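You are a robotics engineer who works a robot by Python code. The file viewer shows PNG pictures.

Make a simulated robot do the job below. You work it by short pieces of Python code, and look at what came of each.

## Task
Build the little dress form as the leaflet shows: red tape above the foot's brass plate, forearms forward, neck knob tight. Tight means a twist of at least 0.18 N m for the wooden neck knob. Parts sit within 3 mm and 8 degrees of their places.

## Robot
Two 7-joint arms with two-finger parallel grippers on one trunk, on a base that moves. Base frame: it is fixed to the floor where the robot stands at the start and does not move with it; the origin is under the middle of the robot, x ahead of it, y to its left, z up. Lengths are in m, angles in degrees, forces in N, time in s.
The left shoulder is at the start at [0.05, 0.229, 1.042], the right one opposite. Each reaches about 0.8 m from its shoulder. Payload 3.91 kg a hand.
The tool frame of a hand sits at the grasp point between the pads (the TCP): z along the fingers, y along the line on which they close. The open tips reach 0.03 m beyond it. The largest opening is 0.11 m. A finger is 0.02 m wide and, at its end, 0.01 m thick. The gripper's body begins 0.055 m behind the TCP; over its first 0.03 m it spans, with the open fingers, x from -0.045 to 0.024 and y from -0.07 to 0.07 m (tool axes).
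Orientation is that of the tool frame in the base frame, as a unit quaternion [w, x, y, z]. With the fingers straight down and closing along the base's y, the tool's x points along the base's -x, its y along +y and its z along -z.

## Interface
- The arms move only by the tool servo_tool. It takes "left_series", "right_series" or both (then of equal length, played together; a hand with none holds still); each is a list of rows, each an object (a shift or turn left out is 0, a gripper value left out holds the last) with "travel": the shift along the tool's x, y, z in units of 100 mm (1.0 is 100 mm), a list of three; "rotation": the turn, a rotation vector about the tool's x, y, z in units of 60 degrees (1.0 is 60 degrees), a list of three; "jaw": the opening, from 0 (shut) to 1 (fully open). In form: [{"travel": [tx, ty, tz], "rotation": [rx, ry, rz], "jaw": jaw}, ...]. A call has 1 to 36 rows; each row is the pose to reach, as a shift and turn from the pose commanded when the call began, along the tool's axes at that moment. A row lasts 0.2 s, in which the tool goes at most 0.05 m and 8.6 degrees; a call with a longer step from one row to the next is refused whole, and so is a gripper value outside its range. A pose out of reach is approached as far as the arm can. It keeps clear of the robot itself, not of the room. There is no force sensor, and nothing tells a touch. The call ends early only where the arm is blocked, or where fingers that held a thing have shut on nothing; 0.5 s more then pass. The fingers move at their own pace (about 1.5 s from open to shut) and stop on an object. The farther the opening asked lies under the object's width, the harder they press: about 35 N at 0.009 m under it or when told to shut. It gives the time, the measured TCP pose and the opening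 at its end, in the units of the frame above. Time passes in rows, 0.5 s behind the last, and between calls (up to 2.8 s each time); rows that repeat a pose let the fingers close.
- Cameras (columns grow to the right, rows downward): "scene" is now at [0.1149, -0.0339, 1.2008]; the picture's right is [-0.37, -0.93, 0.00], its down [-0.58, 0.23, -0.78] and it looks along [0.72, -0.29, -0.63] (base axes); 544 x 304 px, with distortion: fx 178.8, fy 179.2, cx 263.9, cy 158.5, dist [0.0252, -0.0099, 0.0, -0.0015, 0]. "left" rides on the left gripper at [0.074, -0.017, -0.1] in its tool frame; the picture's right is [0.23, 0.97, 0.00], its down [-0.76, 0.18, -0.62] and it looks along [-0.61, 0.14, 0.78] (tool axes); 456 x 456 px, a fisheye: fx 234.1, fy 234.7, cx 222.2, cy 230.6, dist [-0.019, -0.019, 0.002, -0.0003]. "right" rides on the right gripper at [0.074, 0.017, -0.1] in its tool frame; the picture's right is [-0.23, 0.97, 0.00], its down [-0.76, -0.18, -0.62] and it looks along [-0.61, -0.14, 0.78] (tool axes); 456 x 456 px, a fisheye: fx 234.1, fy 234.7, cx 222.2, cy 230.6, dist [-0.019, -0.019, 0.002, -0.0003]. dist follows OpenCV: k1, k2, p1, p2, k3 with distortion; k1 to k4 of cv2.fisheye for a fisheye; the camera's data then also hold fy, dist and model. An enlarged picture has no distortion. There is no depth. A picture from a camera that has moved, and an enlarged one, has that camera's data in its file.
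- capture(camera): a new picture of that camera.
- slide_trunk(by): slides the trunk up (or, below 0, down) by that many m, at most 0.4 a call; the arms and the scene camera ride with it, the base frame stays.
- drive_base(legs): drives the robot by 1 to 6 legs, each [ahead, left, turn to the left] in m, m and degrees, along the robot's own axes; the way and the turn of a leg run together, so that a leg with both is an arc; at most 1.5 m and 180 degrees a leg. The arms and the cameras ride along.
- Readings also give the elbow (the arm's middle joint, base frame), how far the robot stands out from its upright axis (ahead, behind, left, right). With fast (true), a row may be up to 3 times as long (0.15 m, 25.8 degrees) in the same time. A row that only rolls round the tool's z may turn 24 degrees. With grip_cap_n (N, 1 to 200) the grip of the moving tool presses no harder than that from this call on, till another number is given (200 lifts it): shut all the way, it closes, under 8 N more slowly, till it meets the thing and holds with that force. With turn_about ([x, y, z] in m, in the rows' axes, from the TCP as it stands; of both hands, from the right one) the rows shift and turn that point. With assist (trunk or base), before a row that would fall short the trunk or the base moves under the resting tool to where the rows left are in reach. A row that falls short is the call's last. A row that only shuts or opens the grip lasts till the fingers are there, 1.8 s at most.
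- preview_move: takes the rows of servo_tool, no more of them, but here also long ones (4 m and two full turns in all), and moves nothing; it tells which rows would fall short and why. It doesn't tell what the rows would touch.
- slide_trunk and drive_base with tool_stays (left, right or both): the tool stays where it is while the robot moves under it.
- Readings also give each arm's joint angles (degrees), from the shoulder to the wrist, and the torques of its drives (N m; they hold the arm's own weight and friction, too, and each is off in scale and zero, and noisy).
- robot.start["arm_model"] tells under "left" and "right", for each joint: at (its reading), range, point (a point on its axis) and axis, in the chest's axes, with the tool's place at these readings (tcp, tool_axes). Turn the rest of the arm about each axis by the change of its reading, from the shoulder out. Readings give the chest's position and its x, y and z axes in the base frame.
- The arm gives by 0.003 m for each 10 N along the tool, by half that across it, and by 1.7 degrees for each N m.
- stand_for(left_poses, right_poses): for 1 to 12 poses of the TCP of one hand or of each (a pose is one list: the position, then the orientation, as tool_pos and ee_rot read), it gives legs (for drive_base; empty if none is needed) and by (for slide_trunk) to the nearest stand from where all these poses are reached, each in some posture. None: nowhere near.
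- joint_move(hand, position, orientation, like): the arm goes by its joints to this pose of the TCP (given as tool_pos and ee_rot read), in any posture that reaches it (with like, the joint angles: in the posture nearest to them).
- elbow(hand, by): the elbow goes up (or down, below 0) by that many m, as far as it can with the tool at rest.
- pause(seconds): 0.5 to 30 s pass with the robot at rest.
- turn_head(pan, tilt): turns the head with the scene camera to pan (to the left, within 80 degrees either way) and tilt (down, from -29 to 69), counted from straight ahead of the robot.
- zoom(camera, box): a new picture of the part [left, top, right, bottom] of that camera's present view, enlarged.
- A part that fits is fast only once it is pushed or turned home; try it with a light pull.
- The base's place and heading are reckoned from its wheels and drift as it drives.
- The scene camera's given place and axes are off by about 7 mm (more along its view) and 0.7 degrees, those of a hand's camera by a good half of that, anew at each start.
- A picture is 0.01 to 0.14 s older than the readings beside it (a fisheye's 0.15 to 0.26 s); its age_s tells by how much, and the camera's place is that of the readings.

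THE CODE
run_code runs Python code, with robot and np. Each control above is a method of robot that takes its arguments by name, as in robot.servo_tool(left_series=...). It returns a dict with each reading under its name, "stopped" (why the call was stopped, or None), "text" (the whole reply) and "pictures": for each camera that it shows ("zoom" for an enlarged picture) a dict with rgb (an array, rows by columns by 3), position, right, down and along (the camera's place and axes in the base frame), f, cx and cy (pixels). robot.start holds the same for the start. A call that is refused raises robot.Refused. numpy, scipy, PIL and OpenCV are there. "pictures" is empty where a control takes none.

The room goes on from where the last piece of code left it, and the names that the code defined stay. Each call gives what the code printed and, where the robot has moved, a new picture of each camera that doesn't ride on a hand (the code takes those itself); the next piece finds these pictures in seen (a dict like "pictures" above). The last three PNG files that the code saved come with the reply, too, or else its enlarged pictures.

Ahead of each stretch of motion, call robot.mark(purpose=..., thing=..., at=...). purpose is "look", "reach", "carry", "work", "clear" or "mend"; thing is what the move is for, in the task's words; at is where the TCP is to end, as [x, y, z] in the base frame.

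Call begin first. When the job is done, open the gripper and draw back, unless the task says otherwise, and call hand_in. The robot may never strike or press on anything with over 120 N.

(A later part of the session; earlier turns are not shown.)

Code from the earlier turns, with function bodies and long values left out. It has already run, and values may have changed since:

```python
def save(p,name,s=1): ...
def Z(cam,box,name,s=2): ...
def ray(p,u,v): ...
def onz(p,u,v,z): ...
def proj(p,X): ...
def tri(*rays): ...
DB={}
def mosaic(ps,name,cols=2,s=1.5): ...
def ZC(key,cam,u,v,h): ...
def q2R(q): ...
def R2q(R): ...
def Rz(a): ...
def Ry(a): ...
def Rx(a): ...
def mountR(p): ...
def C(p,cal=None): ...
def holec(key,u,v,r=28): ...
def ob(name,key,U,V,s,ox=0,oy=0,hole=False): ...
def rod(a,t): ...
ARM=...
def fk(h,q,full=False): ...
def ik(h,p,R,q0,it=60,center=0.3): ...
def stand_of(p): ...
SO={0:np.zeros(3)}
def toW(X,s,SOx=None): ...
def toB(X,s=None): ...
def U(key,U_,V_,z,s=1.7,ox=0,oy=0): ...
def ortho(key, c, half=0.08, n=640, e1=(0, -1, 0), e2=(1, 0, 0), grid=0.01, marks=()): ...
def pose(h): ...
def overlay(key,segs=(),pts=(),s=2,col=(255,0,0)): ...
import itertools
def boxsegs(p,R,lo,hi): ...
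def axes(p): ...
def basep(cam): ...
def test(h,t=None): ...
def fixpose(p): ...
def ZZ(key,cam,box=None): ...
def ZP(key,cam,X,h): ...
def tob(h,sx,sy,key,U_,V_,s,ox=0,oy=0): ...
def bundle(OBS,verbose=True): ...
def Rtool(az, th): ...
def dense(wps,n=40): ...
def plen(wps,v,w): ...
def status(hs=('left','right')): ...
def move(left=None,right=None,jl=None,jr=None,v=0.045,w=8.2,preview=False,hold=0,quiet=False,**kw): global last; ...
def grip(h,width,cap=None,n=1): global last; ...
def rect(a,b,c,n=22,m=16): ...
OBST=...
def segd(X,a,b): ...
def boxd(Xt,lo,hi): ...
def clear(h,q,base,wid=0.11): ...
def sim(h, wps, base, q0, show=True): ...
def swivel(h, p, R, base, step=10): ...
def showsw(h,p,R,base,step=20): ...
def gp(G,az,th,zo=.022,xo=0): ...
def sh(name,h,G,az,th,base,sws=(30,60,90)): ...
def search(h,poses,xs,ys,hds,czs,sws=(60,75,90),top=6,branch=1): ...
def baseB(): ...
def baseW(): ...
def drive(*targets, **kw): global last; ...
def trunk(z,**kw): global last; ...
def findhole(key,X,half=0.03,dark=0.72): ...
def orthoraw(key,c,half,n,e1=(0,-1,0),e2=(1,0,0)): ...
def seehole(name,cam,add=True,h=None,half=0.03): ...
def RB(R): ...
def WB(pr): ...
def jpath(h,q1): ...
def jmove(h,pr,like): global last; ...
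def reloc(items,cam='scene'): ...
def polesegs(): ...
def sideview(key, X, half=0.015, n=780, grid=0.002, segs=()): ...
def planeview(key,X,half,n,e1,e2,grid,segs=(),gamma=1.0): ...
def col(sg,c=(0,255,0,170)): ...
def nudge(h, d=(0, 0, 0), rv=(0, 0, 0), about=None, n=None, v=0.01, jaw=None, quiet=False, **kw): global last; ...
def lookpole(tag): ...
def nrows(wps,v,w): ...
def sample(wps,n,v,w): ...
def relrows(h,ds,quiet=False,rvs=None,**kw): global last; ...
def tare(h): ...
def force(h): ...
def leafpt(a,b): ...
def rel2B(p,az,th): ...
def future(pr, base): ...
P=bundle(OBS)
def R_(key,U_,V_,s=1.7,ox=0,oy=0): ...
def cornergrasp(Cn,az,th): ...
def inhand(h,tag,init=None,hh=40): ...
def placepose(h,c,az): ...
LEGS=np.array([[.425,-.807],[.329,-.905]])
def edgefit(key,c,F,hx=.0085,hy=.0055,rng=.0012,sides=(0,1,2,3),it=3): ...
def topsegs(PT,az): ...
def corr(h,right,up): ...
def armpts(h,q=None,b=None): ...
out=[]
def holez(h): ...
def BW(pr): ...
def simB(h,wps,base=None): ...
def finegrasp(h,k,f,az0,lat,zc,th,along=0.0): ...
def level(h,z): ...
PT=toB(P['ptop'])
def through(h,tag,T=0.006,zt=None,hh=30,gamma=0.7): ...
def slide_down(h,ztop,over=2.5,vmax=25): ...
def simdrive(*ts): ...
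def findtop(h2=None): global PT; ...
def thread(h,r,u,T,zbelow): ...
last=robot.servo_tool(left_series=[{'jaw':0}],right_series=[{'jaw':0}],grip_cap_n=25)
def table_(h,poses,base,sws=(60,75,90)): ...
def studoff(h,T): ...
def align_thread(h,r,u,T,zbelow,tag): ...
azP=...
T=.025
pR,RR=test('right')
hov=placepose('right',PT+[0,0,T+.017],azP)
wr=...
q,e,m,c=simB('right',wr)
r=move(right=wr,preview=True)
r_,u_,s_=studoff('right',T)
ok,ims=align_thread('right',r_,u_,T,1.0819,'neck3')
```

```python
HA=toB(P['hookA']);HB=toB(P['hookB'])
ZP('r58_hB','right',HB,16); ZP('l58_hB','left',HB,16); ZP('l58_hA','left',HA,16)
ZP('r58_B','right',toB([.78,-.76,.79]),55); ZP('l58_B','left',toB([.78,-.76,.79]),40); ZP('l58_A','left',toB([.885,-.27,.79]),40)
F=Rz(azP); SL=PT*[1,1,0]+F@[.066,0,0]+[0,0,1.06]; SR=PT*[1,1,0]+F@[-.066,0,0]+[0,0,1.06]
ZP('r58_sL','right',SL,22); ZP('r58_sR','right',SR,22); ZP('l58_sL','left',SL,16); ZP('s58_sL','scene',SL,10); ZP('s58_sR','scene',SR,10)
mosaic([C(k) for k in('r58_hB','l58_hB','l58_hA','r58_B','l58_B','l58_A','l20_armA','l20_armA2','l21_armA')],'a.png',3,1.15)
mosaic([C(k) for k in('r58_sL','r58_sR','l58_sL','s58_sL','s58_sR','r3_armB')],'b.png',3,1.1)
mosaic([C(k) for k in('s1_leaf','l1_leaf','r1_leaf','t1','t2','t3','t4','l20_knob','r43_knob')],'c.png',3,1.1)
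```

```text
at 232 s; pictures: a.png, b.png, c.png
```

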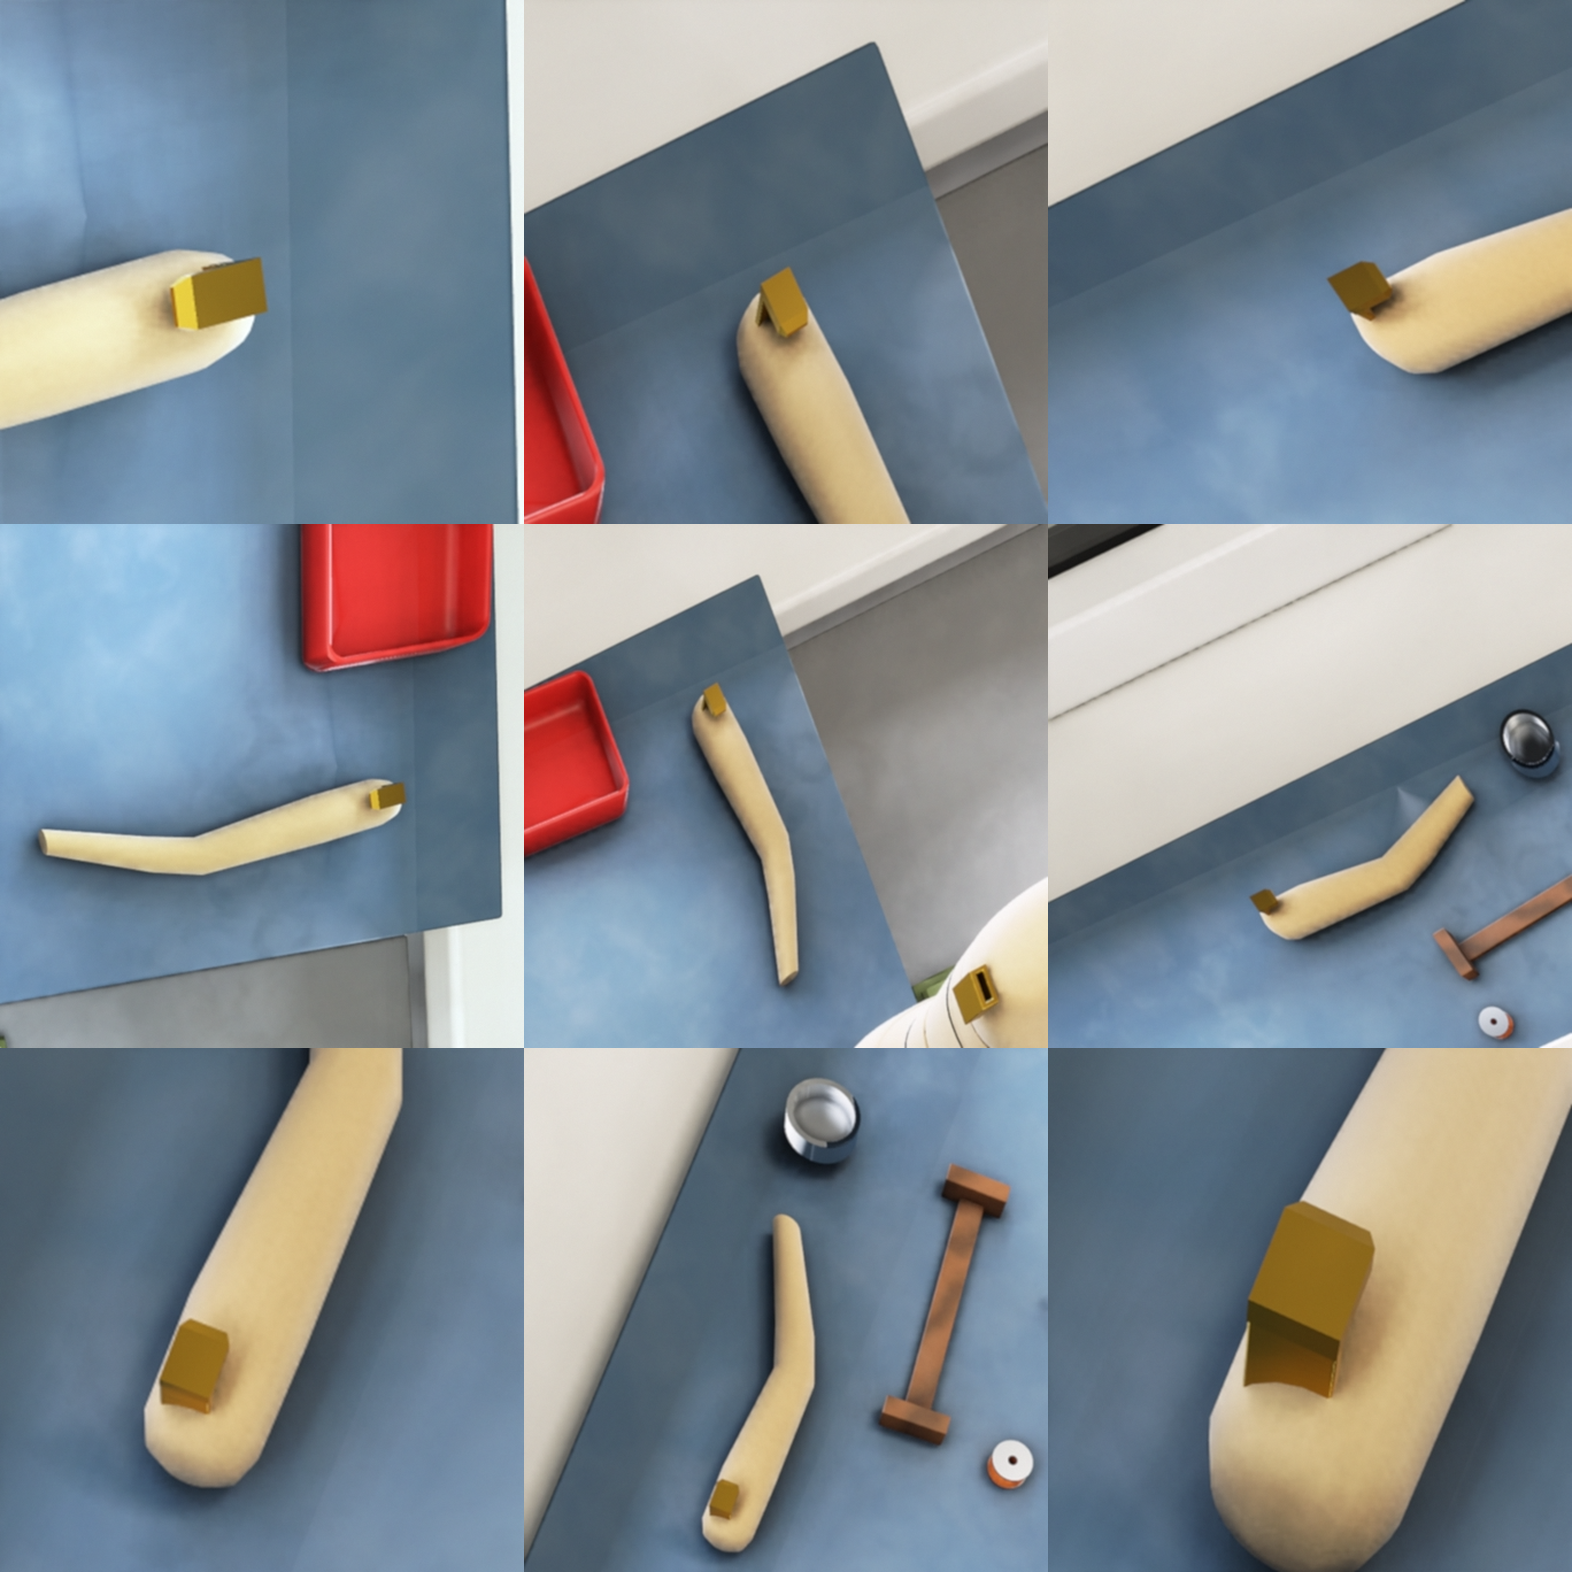

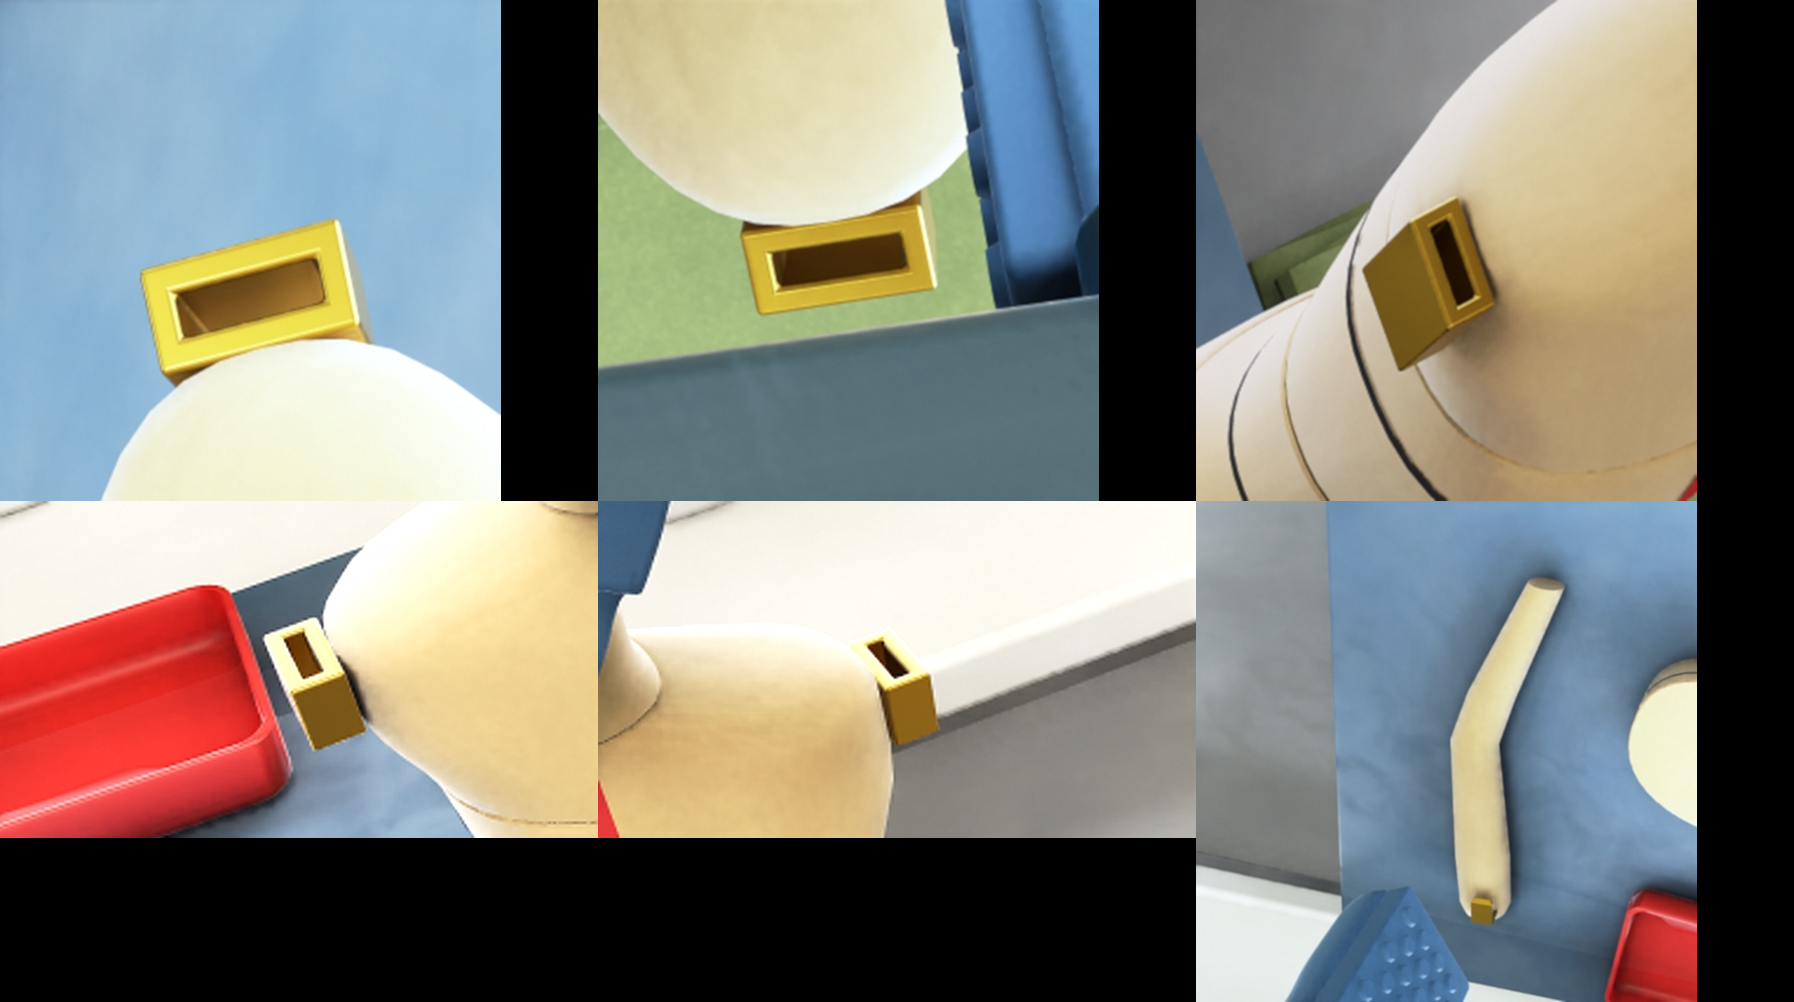

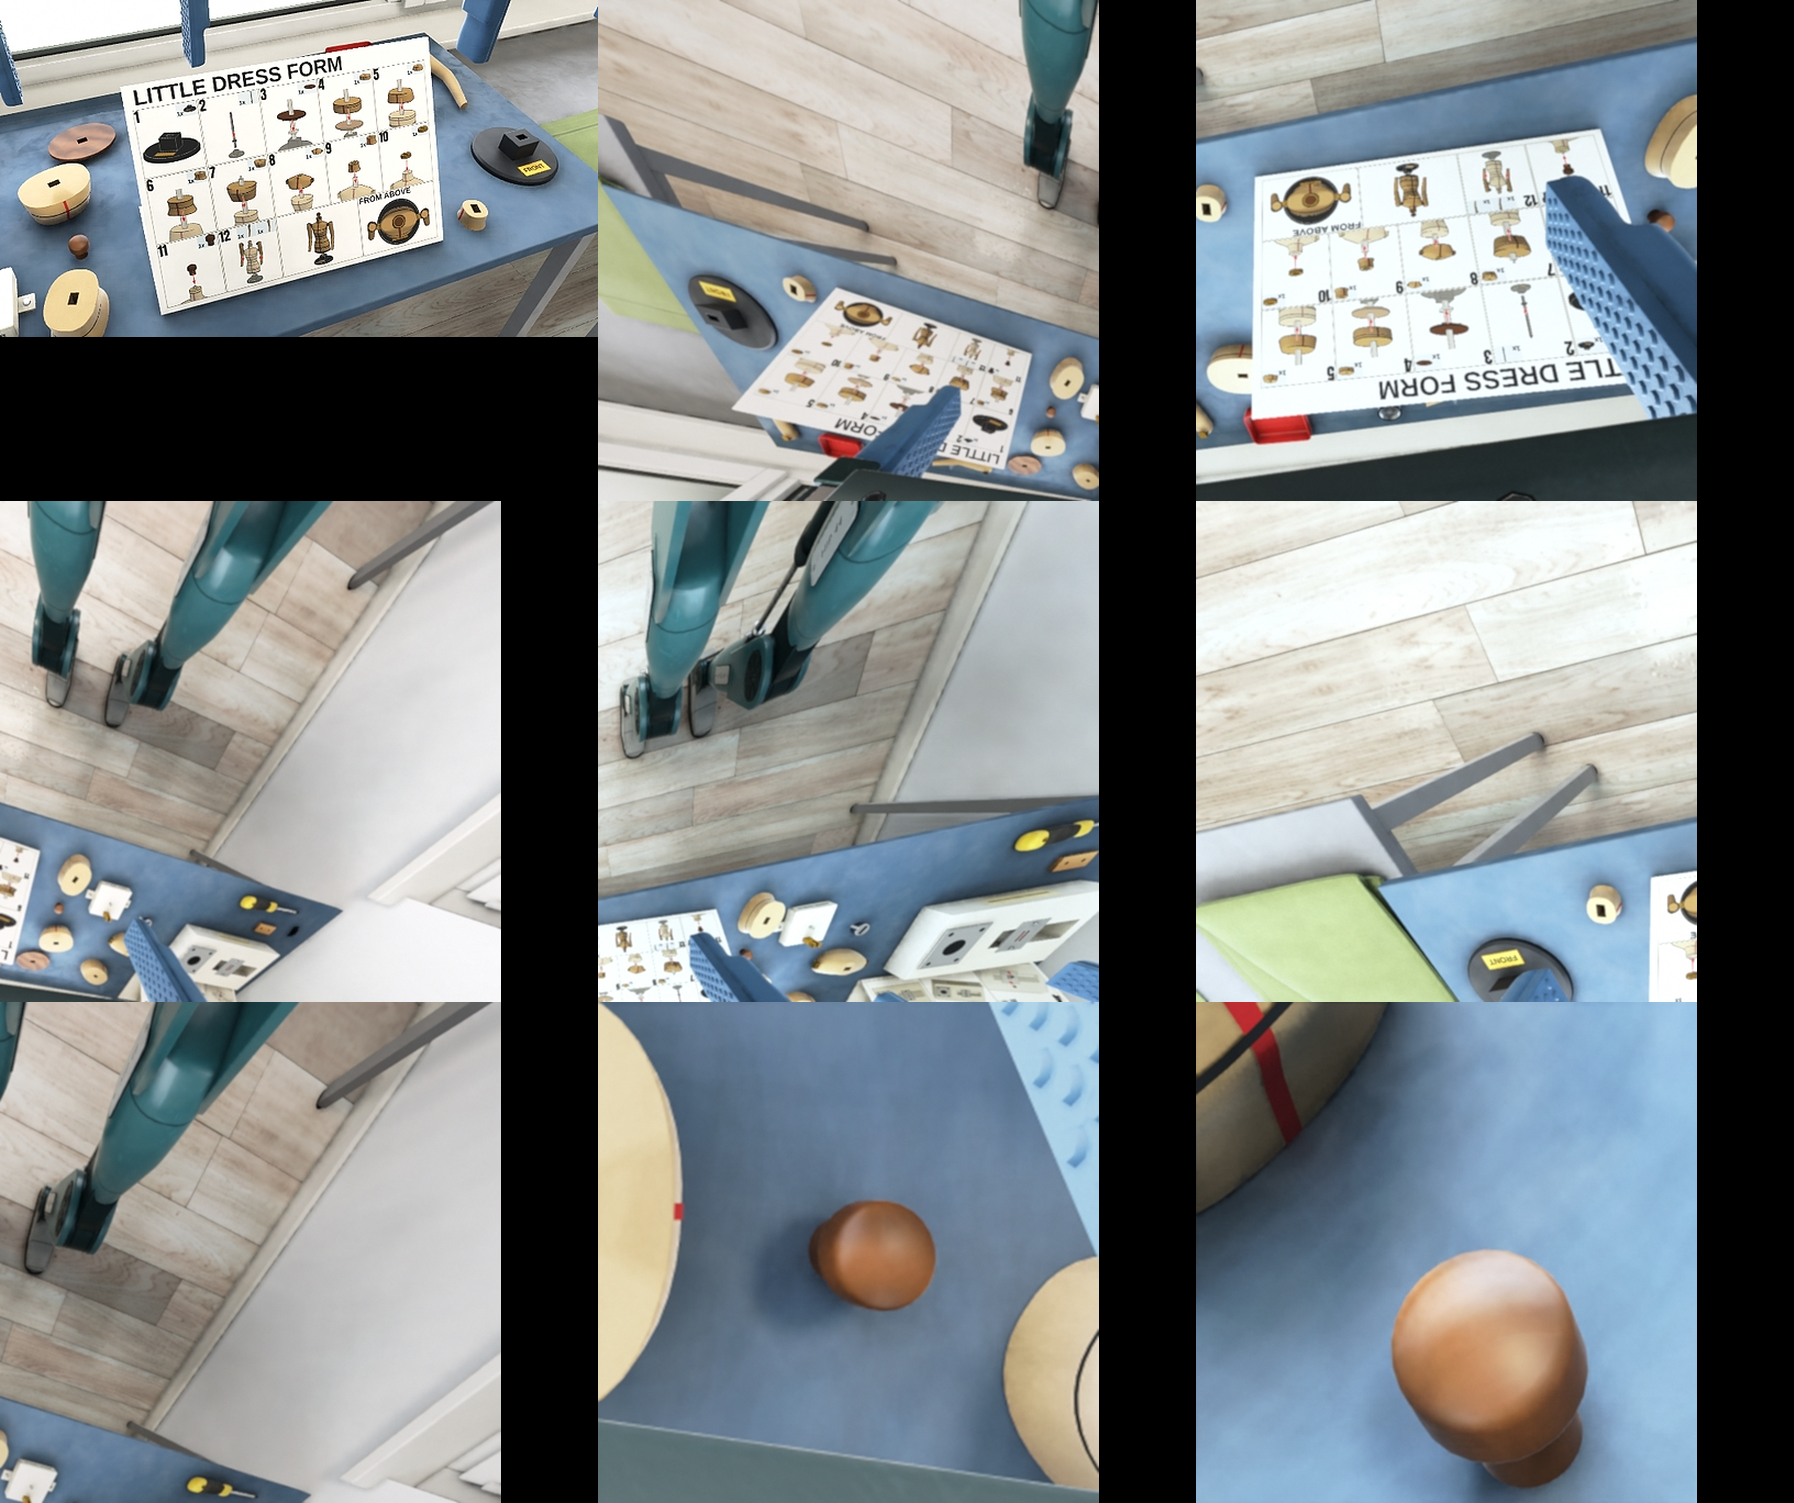

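```python
print(ARM['left']['rng'].T,ARM['right']['rng'].T)
p,R,pts,_=fk('right',last['right_joint angles'],True); print(np.linalg.norm(pts[1]-pts[3]),np.linalg.norm(pts[3]-pts[5]),np.linalg.norm(pts[5]-p),pts[1])
cB=toB([.78,-.76,.793]); cA=toB([.885,-.27,.793])
mosaic([ortho('r58_B',cB,.12,780,grid=.02),ortho('l58_B',cB,.12,780,grid=.02),ortho('l58_A',cA,.12,780,grid=.02),ortho('l20_armA2',cA,.12,780,grid=.02)],'a.png',2,1)
mosaic([sideview(k,X,.016,520,grid=.004) for k,X in(('r58_sL',SL),('l58_sL',SL),('s58_sL',SL),('r58_sR',SR),('s58_sR',SR))],'b.png',3,1)
```

```text
[[ -66.  -23. -147.    2. -164. -115. -172.]
 [ 170.  147.  147.  144.  164.  115.  172.]] [[ -66.  -23. -147.    2. -164. -115. -172.]
 [ 170.  147.  147.  144.  164.  115.  172.]]
0.3106770056107786 0.30073273683215607 0.18999999962986724 [ 0.05  -0.229  0.   ]
at 232 s; pictures: a.png, b.png
```

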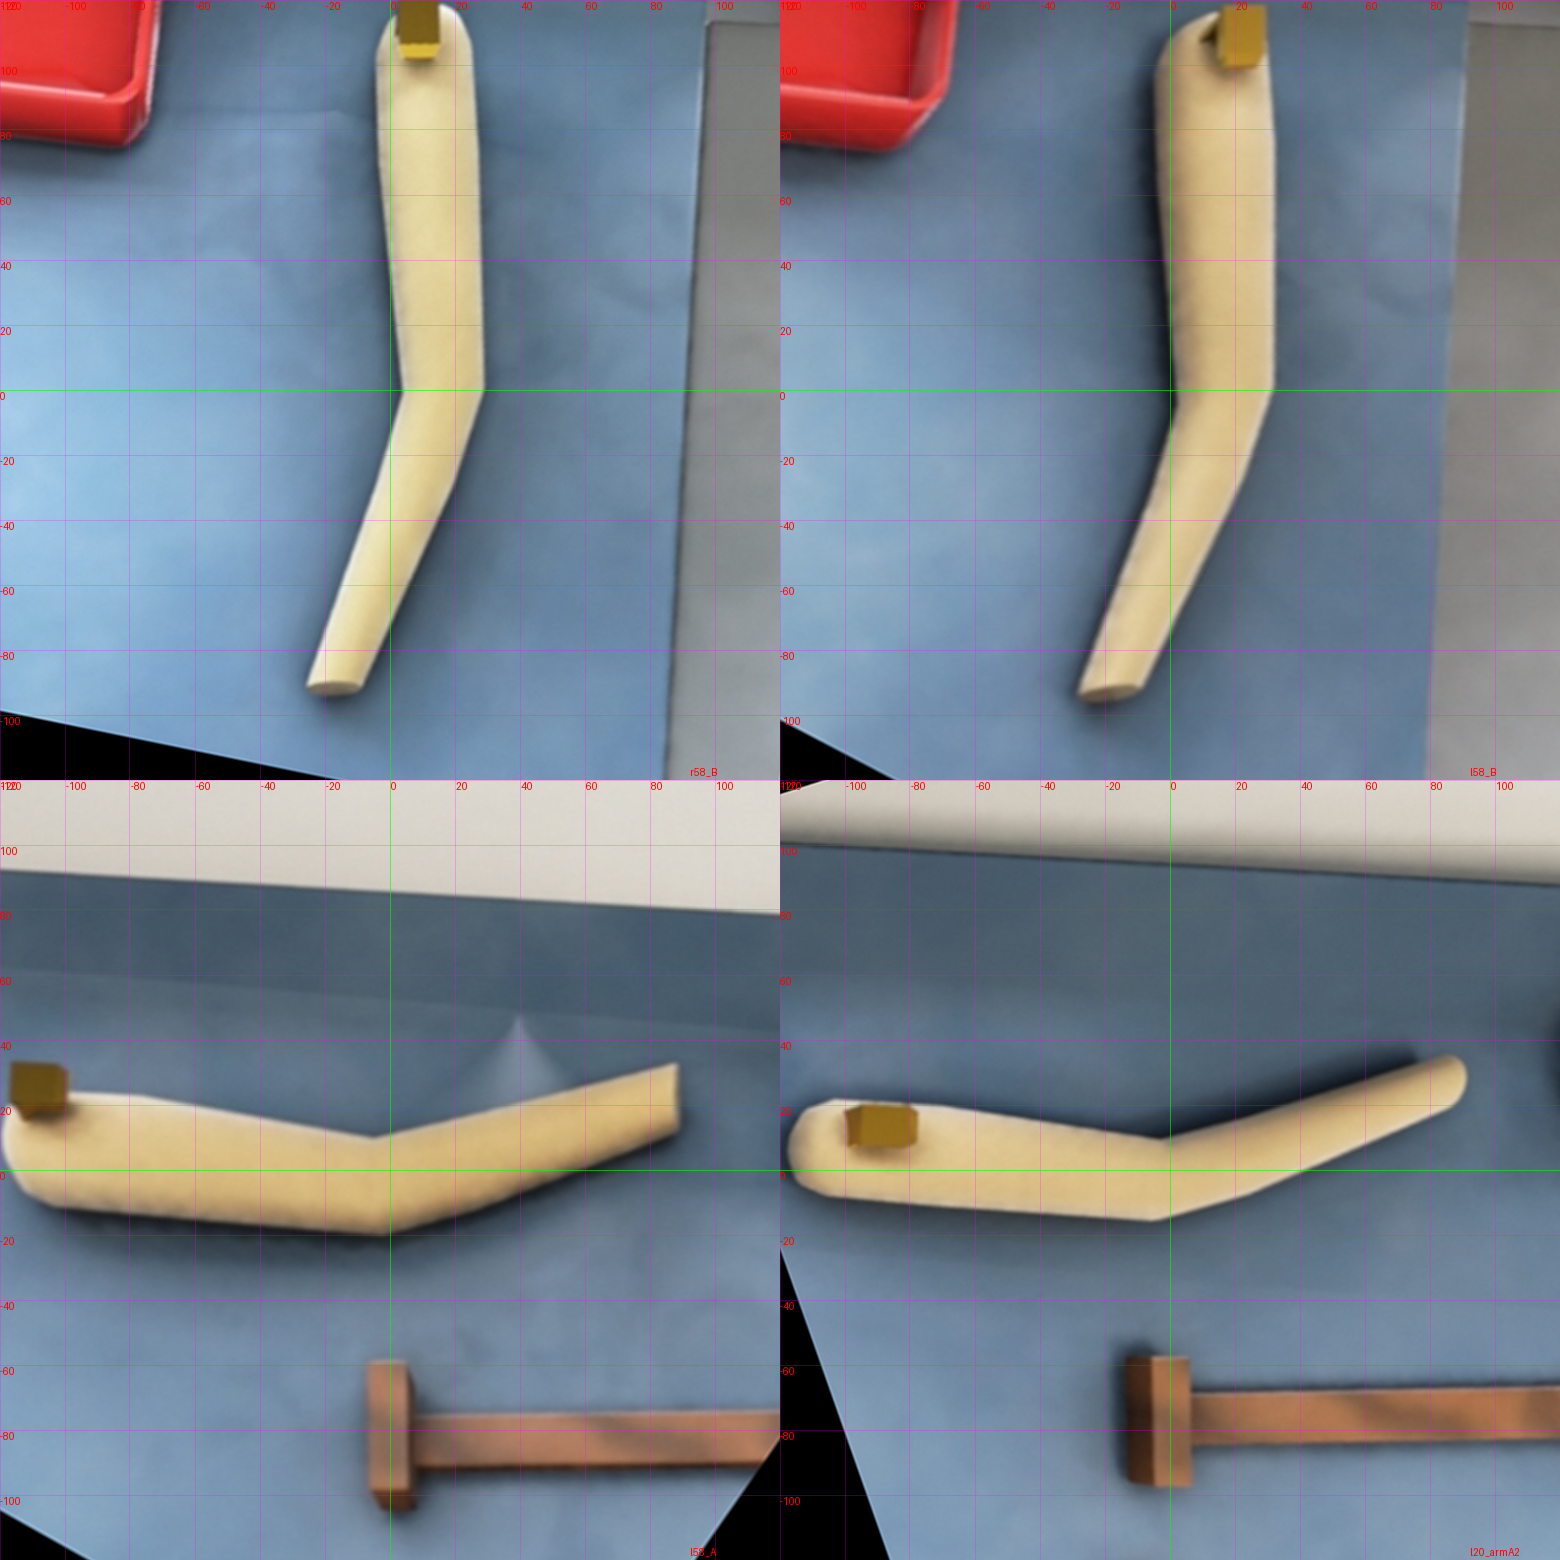

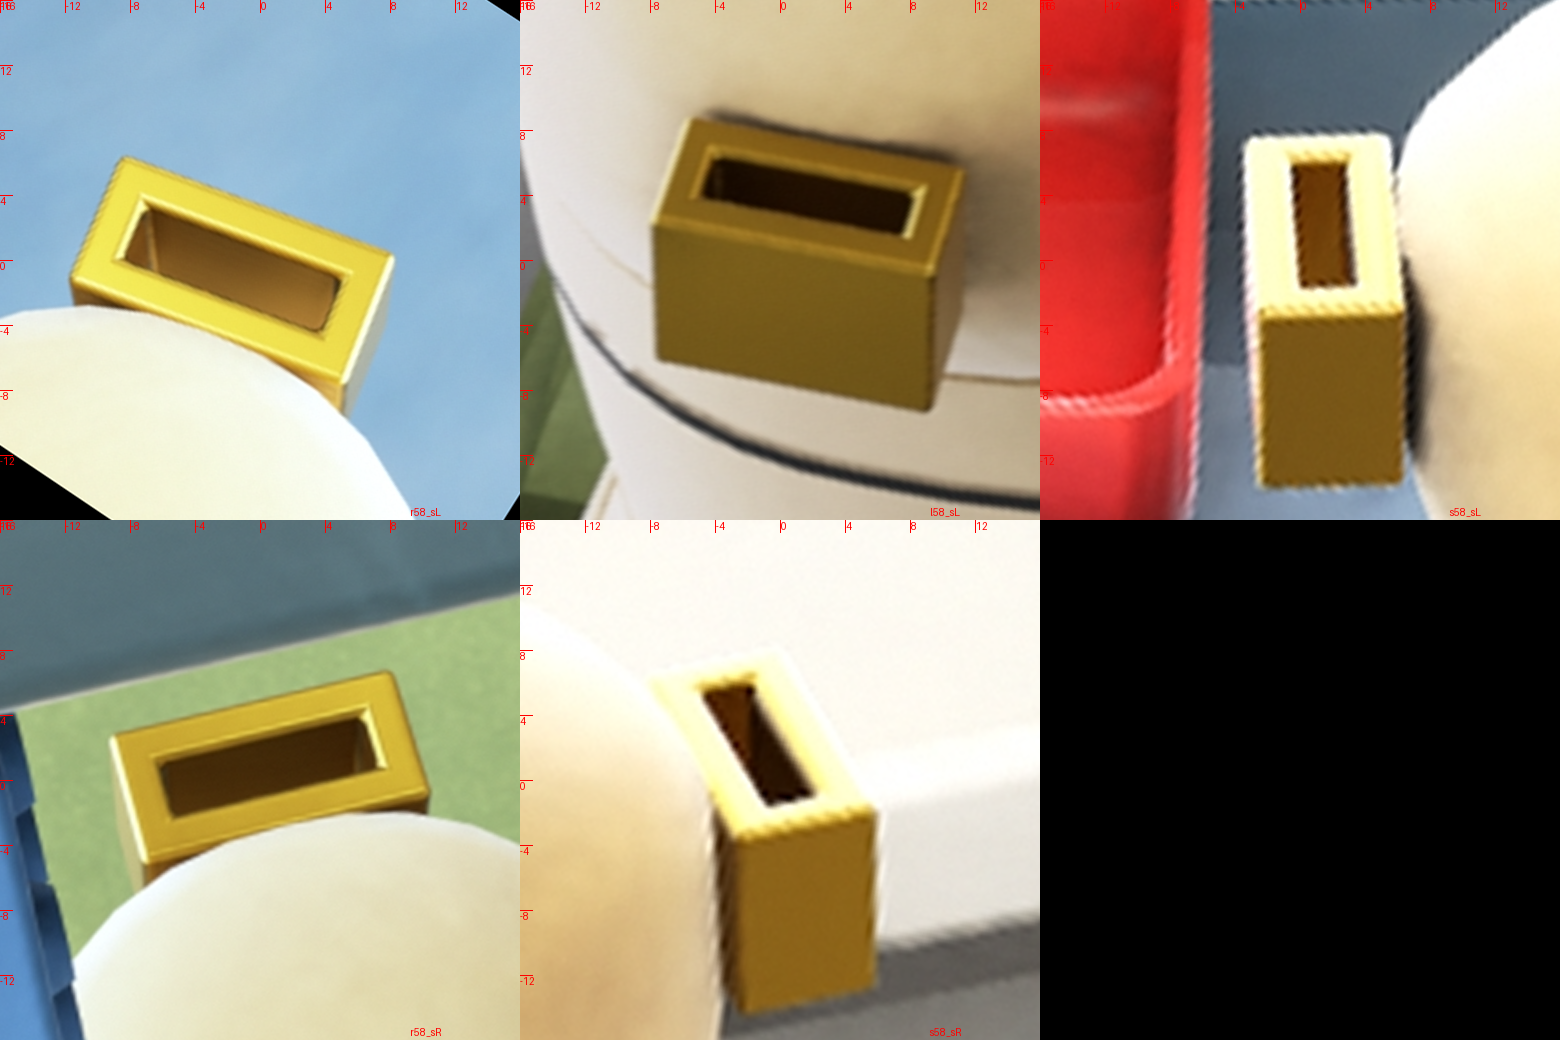

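```python
def svray(key,X,half,n,u,v):
    p=C(key); a=np.array(X)-p['position']; a/=np.linalg.norm(a); e1=np.cross(a,[0,0,1]); e1/=np.linalg.norm(e1); e2=np.cross(e1,a)
    Y=np.array(X)+(u+.5-n/2)/n*2*half*e1-(v+.5-n/2)/n*2*half*e2; d=Y-p['position']; return p['position'],d/np.linalg.norm(d)
a,ea=tri(svray('r58_sL',SL,.016,520,233,268),svray('l58_sL',SL,.016,520,290,196.5),svray('s58_sL',SL,.016,520,284,225))
b,eb=tri(svray('r58_sR',SR,.016,520,269,247.5),svray('s58_sR',SR,.016,520,239.5,223))
print(a,ea,b,eb,(a+b)/2,np.linalg.norm(a-b)/2,np.degrees(np.arctan2(*(a-b)[[1,0]])))
P['sockL']=toW(a);P['sockR']=toW(b)
aa=np.linspace(0,2*np.pi,12,endpoint=False)
OBST['top']=np.array([[.552+r*np.cos(t),-.736+r*np.sin(t),z] for t in aa for r,z in((.022,1.085),(.018,1.115),(.014,1.148))]+[P['sockL']+[dx,.005,0] for dx in(-.009,.009)]+[P['sockR']+[dx,-.005,0] for dx in(-.009,.009)])
def okbase(b): return b[0]<=.162 and min(np.hypot(b[0]-l[0],b[1]-l[1]) for l in LEGS)>=.44
def score(h,pr,base,sws=(45,60,75)):
    best=(-99,)
    for sw,q,m in swivel(h,*pr,base,15):
        if sw in sws and q[5]>0:
            c=clear(h,q,base); s=min(m,q[3]-15,c[0]*600)
            if s>best[0]: best=(round(float(s),1),sw,q.round(0).tolist(),round(float(c[0]),3),c[1:])
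    return best
import time; t0=time.time()
bases=[b for b in itertools.product((.02,.09,.13,.16),(-.575,-.5,-.45,-.4,-.3),(-30,-15,0,15,30),(1.12,1.18,1.24)) if okbase(b)]; print(len(bases))
out=[]
for b in bases:
    kn=max((score('left',gp([.632,-.003,.805],az,th),b),az,th) for az in(-60,-20,20) for th in(90,))
    if kn[0][0]<5: continue
    cp=max((score('right',cornergrasp([.7214,-.4834,.7815],az,th),b),az,th) for az in(-6,24,54,84) for th in(62,75,90))
    out.append((min(kn[0][0],cp[0][0]),b,kn,cp))
out.sort(key=lambda x:-x[0])
for o in out[:8]: print(*o,sep='\n    ')
print(time.time()-t0)
```

```text
[ 0.5401 -0.6703  1.0636] [np.float64(0.00035311636665276414), np.float64(0.0004038830889083875), np.float64(0.0005013996615756319)] [ 0.5341 -0.799   1.0634] [np.float64(0.00023583197062987708), np.float64(0.00023583197063004296)] [ 0.5371 -0.7346  1.0635] 0.06443196763207945 87.30634750000797
Traceback (most recent call last):
  File "code102", line 7, in <module>
    P['sockL']=toW(a);P['sockR']=toW(b)
               ~~~^^^
TypeError: toW() missing 1 required positional argument: 's'
at 232 s; pictures: none, as the robot has not moved
```

```python
P['sockL']=toW(a,max(SO));P['sockR']=toW(b,max(SO)); P['axis']=toW((a+b)/2,max(SO)); print(P['sockL'],P['sockR'],P['axis'])
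aa=np.linspace(0,2*np.pi,12,endpoint=False)
OBST['top']=np.array([[.552+r*np.cos(t),-.736+r*np.sin(t),z] for t in aa for r,z in((.022,1.085),(.018,1.115),(.014,1.148))]+[P['sockL']+[dx,.005,0] for dx in(-.009,.009)]+[P['sockR']+[dx,-.005,0] for dx in(-.009,.009)])
def okbase(b): return b[0]<=.162 and min(np.hypot(b[0]-l[0],b[1]-l[1]) for l in LEGS)>=.44
def score(h,pr,base,sws=(45,60,75)):
    best=(-99,)
    for sw,q,m in swivel(h,*pr,base,15):
        if sw in sws and q[5]>0:
            c=clear(h,q,base); s=min(m,q[3]-15,c[0]*600)
            if s>best[0]: best=(round(float(s),1),sw,q.round(0).tolist(),round(float(c[0]),3),c[1:])
    return best
import time; t0=time.time()
bases=[b for b in itertools.product((.02,.09,.13,.16),(-.575,-.5,-.45,-.4,-.3),(-30,-15,0,15,30),(1.12,1.18,1.24)) if okbase(b)]; print(len(bases))
out=[]
for b in bases:
    kn=max((score('left',gp([.632,-.003,.805],az,th),b),az,th) for az in(-60,-20,20) for th in(90,))
    if kn[0][0]<5: continue
    cp=max((score('right',cornergrasp([.7214,-.4834,.7815],az,th),b),az,th) for az in(-6,24,54,84) for th in(62,75,90))
    out.append((min(kn[0][0],cp[0][0]),b,kn,cp))
out.sort(key=lambda x:-x[0])
for o in out[:8]: print(*o,sep='\n    ')
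print(time.time()-t0)
```

```text
[ 0.5529 -0.6719  1.0636] [ 0.5492 -0.8007  1.0634] [ 0.551  -0.7363  1.0635]
225
21.7
    (0.16, -0.3, -15, 1.12)
    ((21.8, 75, [14.0, 68.0, -19.0, 109.0, -111.0, 93.0, 59.0], 0.036, ('body', 'leaf')), 20, 90)
    ((21.7, 45, [62.0, 6.0, -48.0, 44.0, -110.0, 84.0, -74.0], 0.036, ('fore', 'leaf')), 84, 62)
20.0
    (0.09, -0.3, 0, 1.12)
    ((21.9, 75, [65.0, 43.0, -67.0, 75.0, -109.0, 90.0, 49.0], 0.036, ('body', 'leaf')), 20, 90)
    ((20.0, 60, [66.0, 20.0, -57.0, 38.0, -95.0, 79.0, -76.0], 0.033, ('fore', 'form')), 84, 62)
19.0
    (0.09, -0.3, 15, 1.18)
    ((21.9, 75, [69.0, 13.0, -77.0, 44.0, -110.0, 81.0, 36.0], 0.037, ('body', 'leaf')), 20, 90)
    ((19.0, 45, [40.0, 35.0, -23.0, 57.0, -112.0, 82.0, -74.0], 0.032, ('fore', 'form')), 84, 62)
18.6
    (0.09, -0.3, 15, 1.12)
    ((21.9, 75, [73.0, 16.0, -76.0, 52.0, -108.0, 87.0, 39.0], 0.037, ('body', 'leaf')), 20, 90)
    ((18.6, 45, [32.0, 40.0, -18.0, 81.0, -121.0, 79.0, -31.0], 0.031, ('fore', 'form')), 54, 62)
18.4
    (0.16, -0.3, 0, 1.18)
    ((22.0, 75, [49.0, 50.0, -61.0, 91.0, -115.0, 86.0, 55.0], 0.037, ('body', 'leaf')), 20, 90)
    ((18.4, 45, [36.0, 28.0, -35.0, 78.0, -125.0, 72.0, -32.0], 0.031, ('fore', 'leaf')), 54, 62)
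18.2
    (0.13, -0.3, 15, 1.18)
    ((22.0, 60, [58.0, 20.0, -61.0, 63.0, -124.0, 90.0, 40.0], 0.037, ('body', 'leaf')), 20, 90)
    ((18.2, 45, [20.0, 38.0, -13.0, 85.0, -125.0, 74.0, -32.0], 0.03, ('fore', 'leaf')), 54, 62)
17.7
    (0.16, -0.3, 30, 1.18)
    ((21.9, 60, [63.0, 1.0, -68.0, 49.0, -124.0, 87.0, 34.0], 0.036, ('body', 'leaf')), 20, 90)
    ((17.7, 45, [-12.0, 36.0, 22.0, 103.0, -126.0, 78.0, -33.0], 0.029, ('fore', 'leaf')), 54, 62)
17.6
    (0.13, -0.3, 0, 1.12)
    ((22.0, 75, [60.0, 49.0, -64.0, 87.0, -110.0, 91.0, 54.0], 0.037, ('body', 'leaf')), 20, 90)
    ((17.6, 45, [45.0, 28.0, -36.0, 76.0, -122.0, 78.0, -31.0], 0.029, ('fore', 'form')), 54, 62)
22.960585117340088
at 232 s; pictures: none, as the robot has not moved
```

```python
t0=time.time()
GB=np.array([.812,-.775,.793]); GA=np.array([.886,-.238,.793])
hangL=gp(P['sockL']+[0,.024,-.012],-92,62,.018); hangR=gp(P['sockR']+[0,-.024,-.012],88,62,.018)
bases=[b for b in itertools.product((.02,.09,.13,.16),(-.6,-.55,-.5,-.45,-.4,-.3,-.2),(-45,-30,-15,0,15,30),(1.12,1.18,1.24)) if okbase(b)]; print(len(bases))
for h in('right','left'):
    out=[]
    for b in bases:
        pk=max((score(h,gp(GB,3,th,.02),b,(30,45,60,75)),th) for th in(50,62,75,90))
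        if pk[0][0]<3: continue
        out.append((pk[0][0],b,pk,score('left',hangL,b),score('left',gp([.551,-.736,1.14],-40,90),b)))
    out.sort(key=lambda x:-x[0]); print('B by',h)
    for o in out[:5]: print(*o,sep='\n    ')
    out.sort(key=lambda x:-min(x[0],x[3][0])); print('B by',h,'and hang')
    for o in out[:3]: print(*o,sep='\n    ')
print(time.time()-t0)
```

```text
342
B by right
3.7
    (0.16, -0.45, 15, 1.12)
    ((3.7, 75, [35.0, 62.0, -38.0, 83.0, -124.0, 61.0, 26.0], 0.006, ('fore', 'form')), 62)
    (-99,)
    (-99,)
3.5
    (0.09, -0.5, 30, 1.12)
    ((3.5, 75, [16.0, 67.0, -16.0, 78.0, -124.0, 61.0, 26.0], 0.006, ('fore', 'form')), 62)
    (-99,)
    (-99,)
B by right and hang
3.7
    (0.16, -0.45, 15, 1.12)
    ((3.7, 75, [35.0, 62.0, -38.0, 83.0, -124.0, 61.0, 26.0], 0.006, ('fore', 'form')), 62)
    (-99,)
    (-99,)
3.5
    (0.09, -0.5, 30, 1.12)
    ((3.5, 75, [16.0, 67.0, -16.0, 78.0, -124.0, 61.0, 26.0], 0.006, ('fore', 'form')), 62)
    (-99,)
    (-99,)
B by left
B by left and hang
6.004163503646851
at 232 s; pictures: none, as the robot has not moved
```

```python
bases=[b for b in itertools.product((.13,.16),(-.5,-.4,-.3,-.2,-.1,0,.1,.2),(-60,-45,-30,-15,0,15,30,45,60),(1.12,1.18,1.24)) if okbase(b)]; print(len(bases))
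for h in('left','right'):
  for az in(86,-94):
    out=[]
    for b in bases:
        pk=max((score(h,gp(GA,az,th,.02),b,(30,45,60,75)),th) for th in(62,75,90,105,120))
        if pk[0][0]<0: continue
        out.append((pk[0][0],b,pk,score('right',hangR,b)))
    out.sort(key=lambda x:-x[0]); print('A by',h,az)
    for o in out[:6]: print(*o,sep='   ')
```

```text
378
A by left 86
39.7   (0.16, -0.1, -60, 1.12)   ((39.7, 75, [23.0, 67.0, -20.0, 63.0, -86.0, 67.0, 122.0], 0.066, ('body', 'table')), 120)   (-99,)
37.7   (0.16, -0.1, -60, 1.18)   ((37.7, 75, [24.0, 62.0, -24.0, 55.0, -86.0, 62.0, 116.0], 0.063, ('upper', 'leaf')), 120)   (-99,)
35.8   (0.16, 0, -60, 1.12)   ((35.8, 75, [51.0, 58.0, -48.0, 51.0, -86.0, 64.0, 126.0], 0.066, ('body', 'table')), 120)   (-99,)
30.9   (0.13, -0.1, -60, 1.12)   ((30.9, 75, [37.0, 65.0, -32.0, 51.0, -83.0, 68.0, 115.0], 0.051, ('upper', 'leaf')), 120)   (-99,)
30.6   (0.16, -0.1, -45, 1.12)   ((30.6, 75, [61.0, 48.0, -59.0, 46.0, -83.0, 66.0, 118.0], 0.066, ('body', 'table')), 120)   (-99,)
26.8   (0.16, -0.1, -60, 1.24)   ((26.8, 75, [28.0, 55.0, -30.0, 42.0, -83.0, 58.0, 106.0], 0.046, ('upper', 'leaf')), 120)   (-99,)
A by left -94
35.1   (0.16, -0.1, -60, 1.12)   ((35.1, 75, [25.0, 67.0, -22.0, 63.0, -88.0, 68.0, -56.0], 0.059, ('body', 'table')), 62)   (-99,)
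35.1   (0.16, -0.1, -60, 1.18)   ((35.1, 75, [25.0, 62.0, -25.0, 55.0, -88.0, 63.0, -63.0], 0.058, ('body', 'table')), 62)   (-99,)
35.1   (0.16, 0, -60, 1.12)   ((35.1, 45, [42.0, 47.0, -14.0, 50.0, -114.0, 78.0, -55.0], 0.058, ('body', 'table')), 62)   (-99,)
30.3   (0.16, -0.1, -45, 1.12)   ((30.3, 75, [62.0, 47.0, -60.0, 45.0, -85.0, 67.0, -61.0], 0.058, ('body', 'table')), 62)   (-99,)
29.1   (0.13, -0.1, -60, 1.12)   ((29.1, 75, [38.0, 65.0, -34.0, 51.0, -85.0, 69.0, -64.0], 0.049, ('upper', 'leaf')), 62)   (-99,)
26.8   (0.16, -0.1, -60, 1.24)   ((26.8, 75, [29.0, 55.0, -31.0, 42.0, -85.0, 59.0, -72.0], 0.045, ('upper', 'leaf')), 62)   (-99,)
A by right 86
8.1   (0.16, -0.4, 60, 1.24)   ((8.1, 75, [53.0, 43.0, -54.0, 27.0, -110.0, 71.0, -47.0], 0.013, ('upper', 'leaf')), 90)   (-99,)
3.1   (0.16, -0.3, 60, 1.24)   ((3.1, 75, [45.0, 49.0, -46.0, 36.0, -123.0, 82.0, -45.0], 0.005, ('upper', 'leaf')), 105)   (-99,)
2.7   (0.13, -0.1, 45, 1.24)   ((2.7, 75, [49.0, 50.0, -46.0, 21.0, -109.0, 70.0, -76.0], 0.004, ('upper', 'leaf')), 90)   (-99,)
2.5   (0.16, 0.2, 60, 1.18)   ((2.5, 75, [-15.0, 68.0, 28.0, 18.0, -139.0, 68.0, -93.0], 0.01, ('upper', 'leaf')), 120)   (-99,)
2.1   (0.13, 0, 60, 1.24)   ((2.1, 75, [2.0, 65.0, 8.0, 22.0, -109.0, 70.0, -92.0], 0.004, ('fore', 'leaf')), 90)   (-99,)
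1.8   (0.16, -0.3, 45, 1.24)   ((1.8, 75, [61.0, 31.0, -63.0, 17.0, -108.0, 70.0, -58.0], 0.008, ('upper', 'leaf')), 90)   (-99,)
A by right -94
8.1   (0.16, -0.4, 60, 1.24)   ((8.1, 75, [53.0, 43.0, -54.0, 27.0, -110.0, 71.0, 133.0], 0.013, ('upper', 'leaf')), 90)   (-99,)
3.1   (0.16, -0.3, 60, 1.24)   ((3.1, 75, [45.0, 49.0, -46.0, 36.0, -123.0, 82.0, 135.0], 0.005, ('upper', 'leaf')), 75)   (-99,)
2.7   (0.13, -0.1, 45, 1.24)   ((2.7, 75, [49.0, 50.0, -46.0, 21.0, -109.0, 70.0, 104.0], 0.004, ('upper', 'leaf')), 90)   (-99,)
2.1   (0.13, 0, 60, 1.24)   ((2.1, 75, [2.0, 65.0, 8.0, 22.0, -109.0, 70.0, 88.0], 0.004, ('fore', 'leaf')), 90)   (-99,)
1.8   (0.16, -0.3, 45, 1.24)   ((1.8, 75, [61.0, 31.0, -63.0, 17.0, -108.0, 70.0, 122.0], 0.008, ('upper', 'leaf')), 90)   (-99,)
1.6   (0.13, -0.4, 60, 1.24)   ((1.6, 75, [53.0, 44.0, -51.0, 17.0, -94.0, 62.0, 115.0], 0.005, ('upper', 'leaf')), 105)   (-99,)
at 232 s; pictures: none, as the robot has not moved
```

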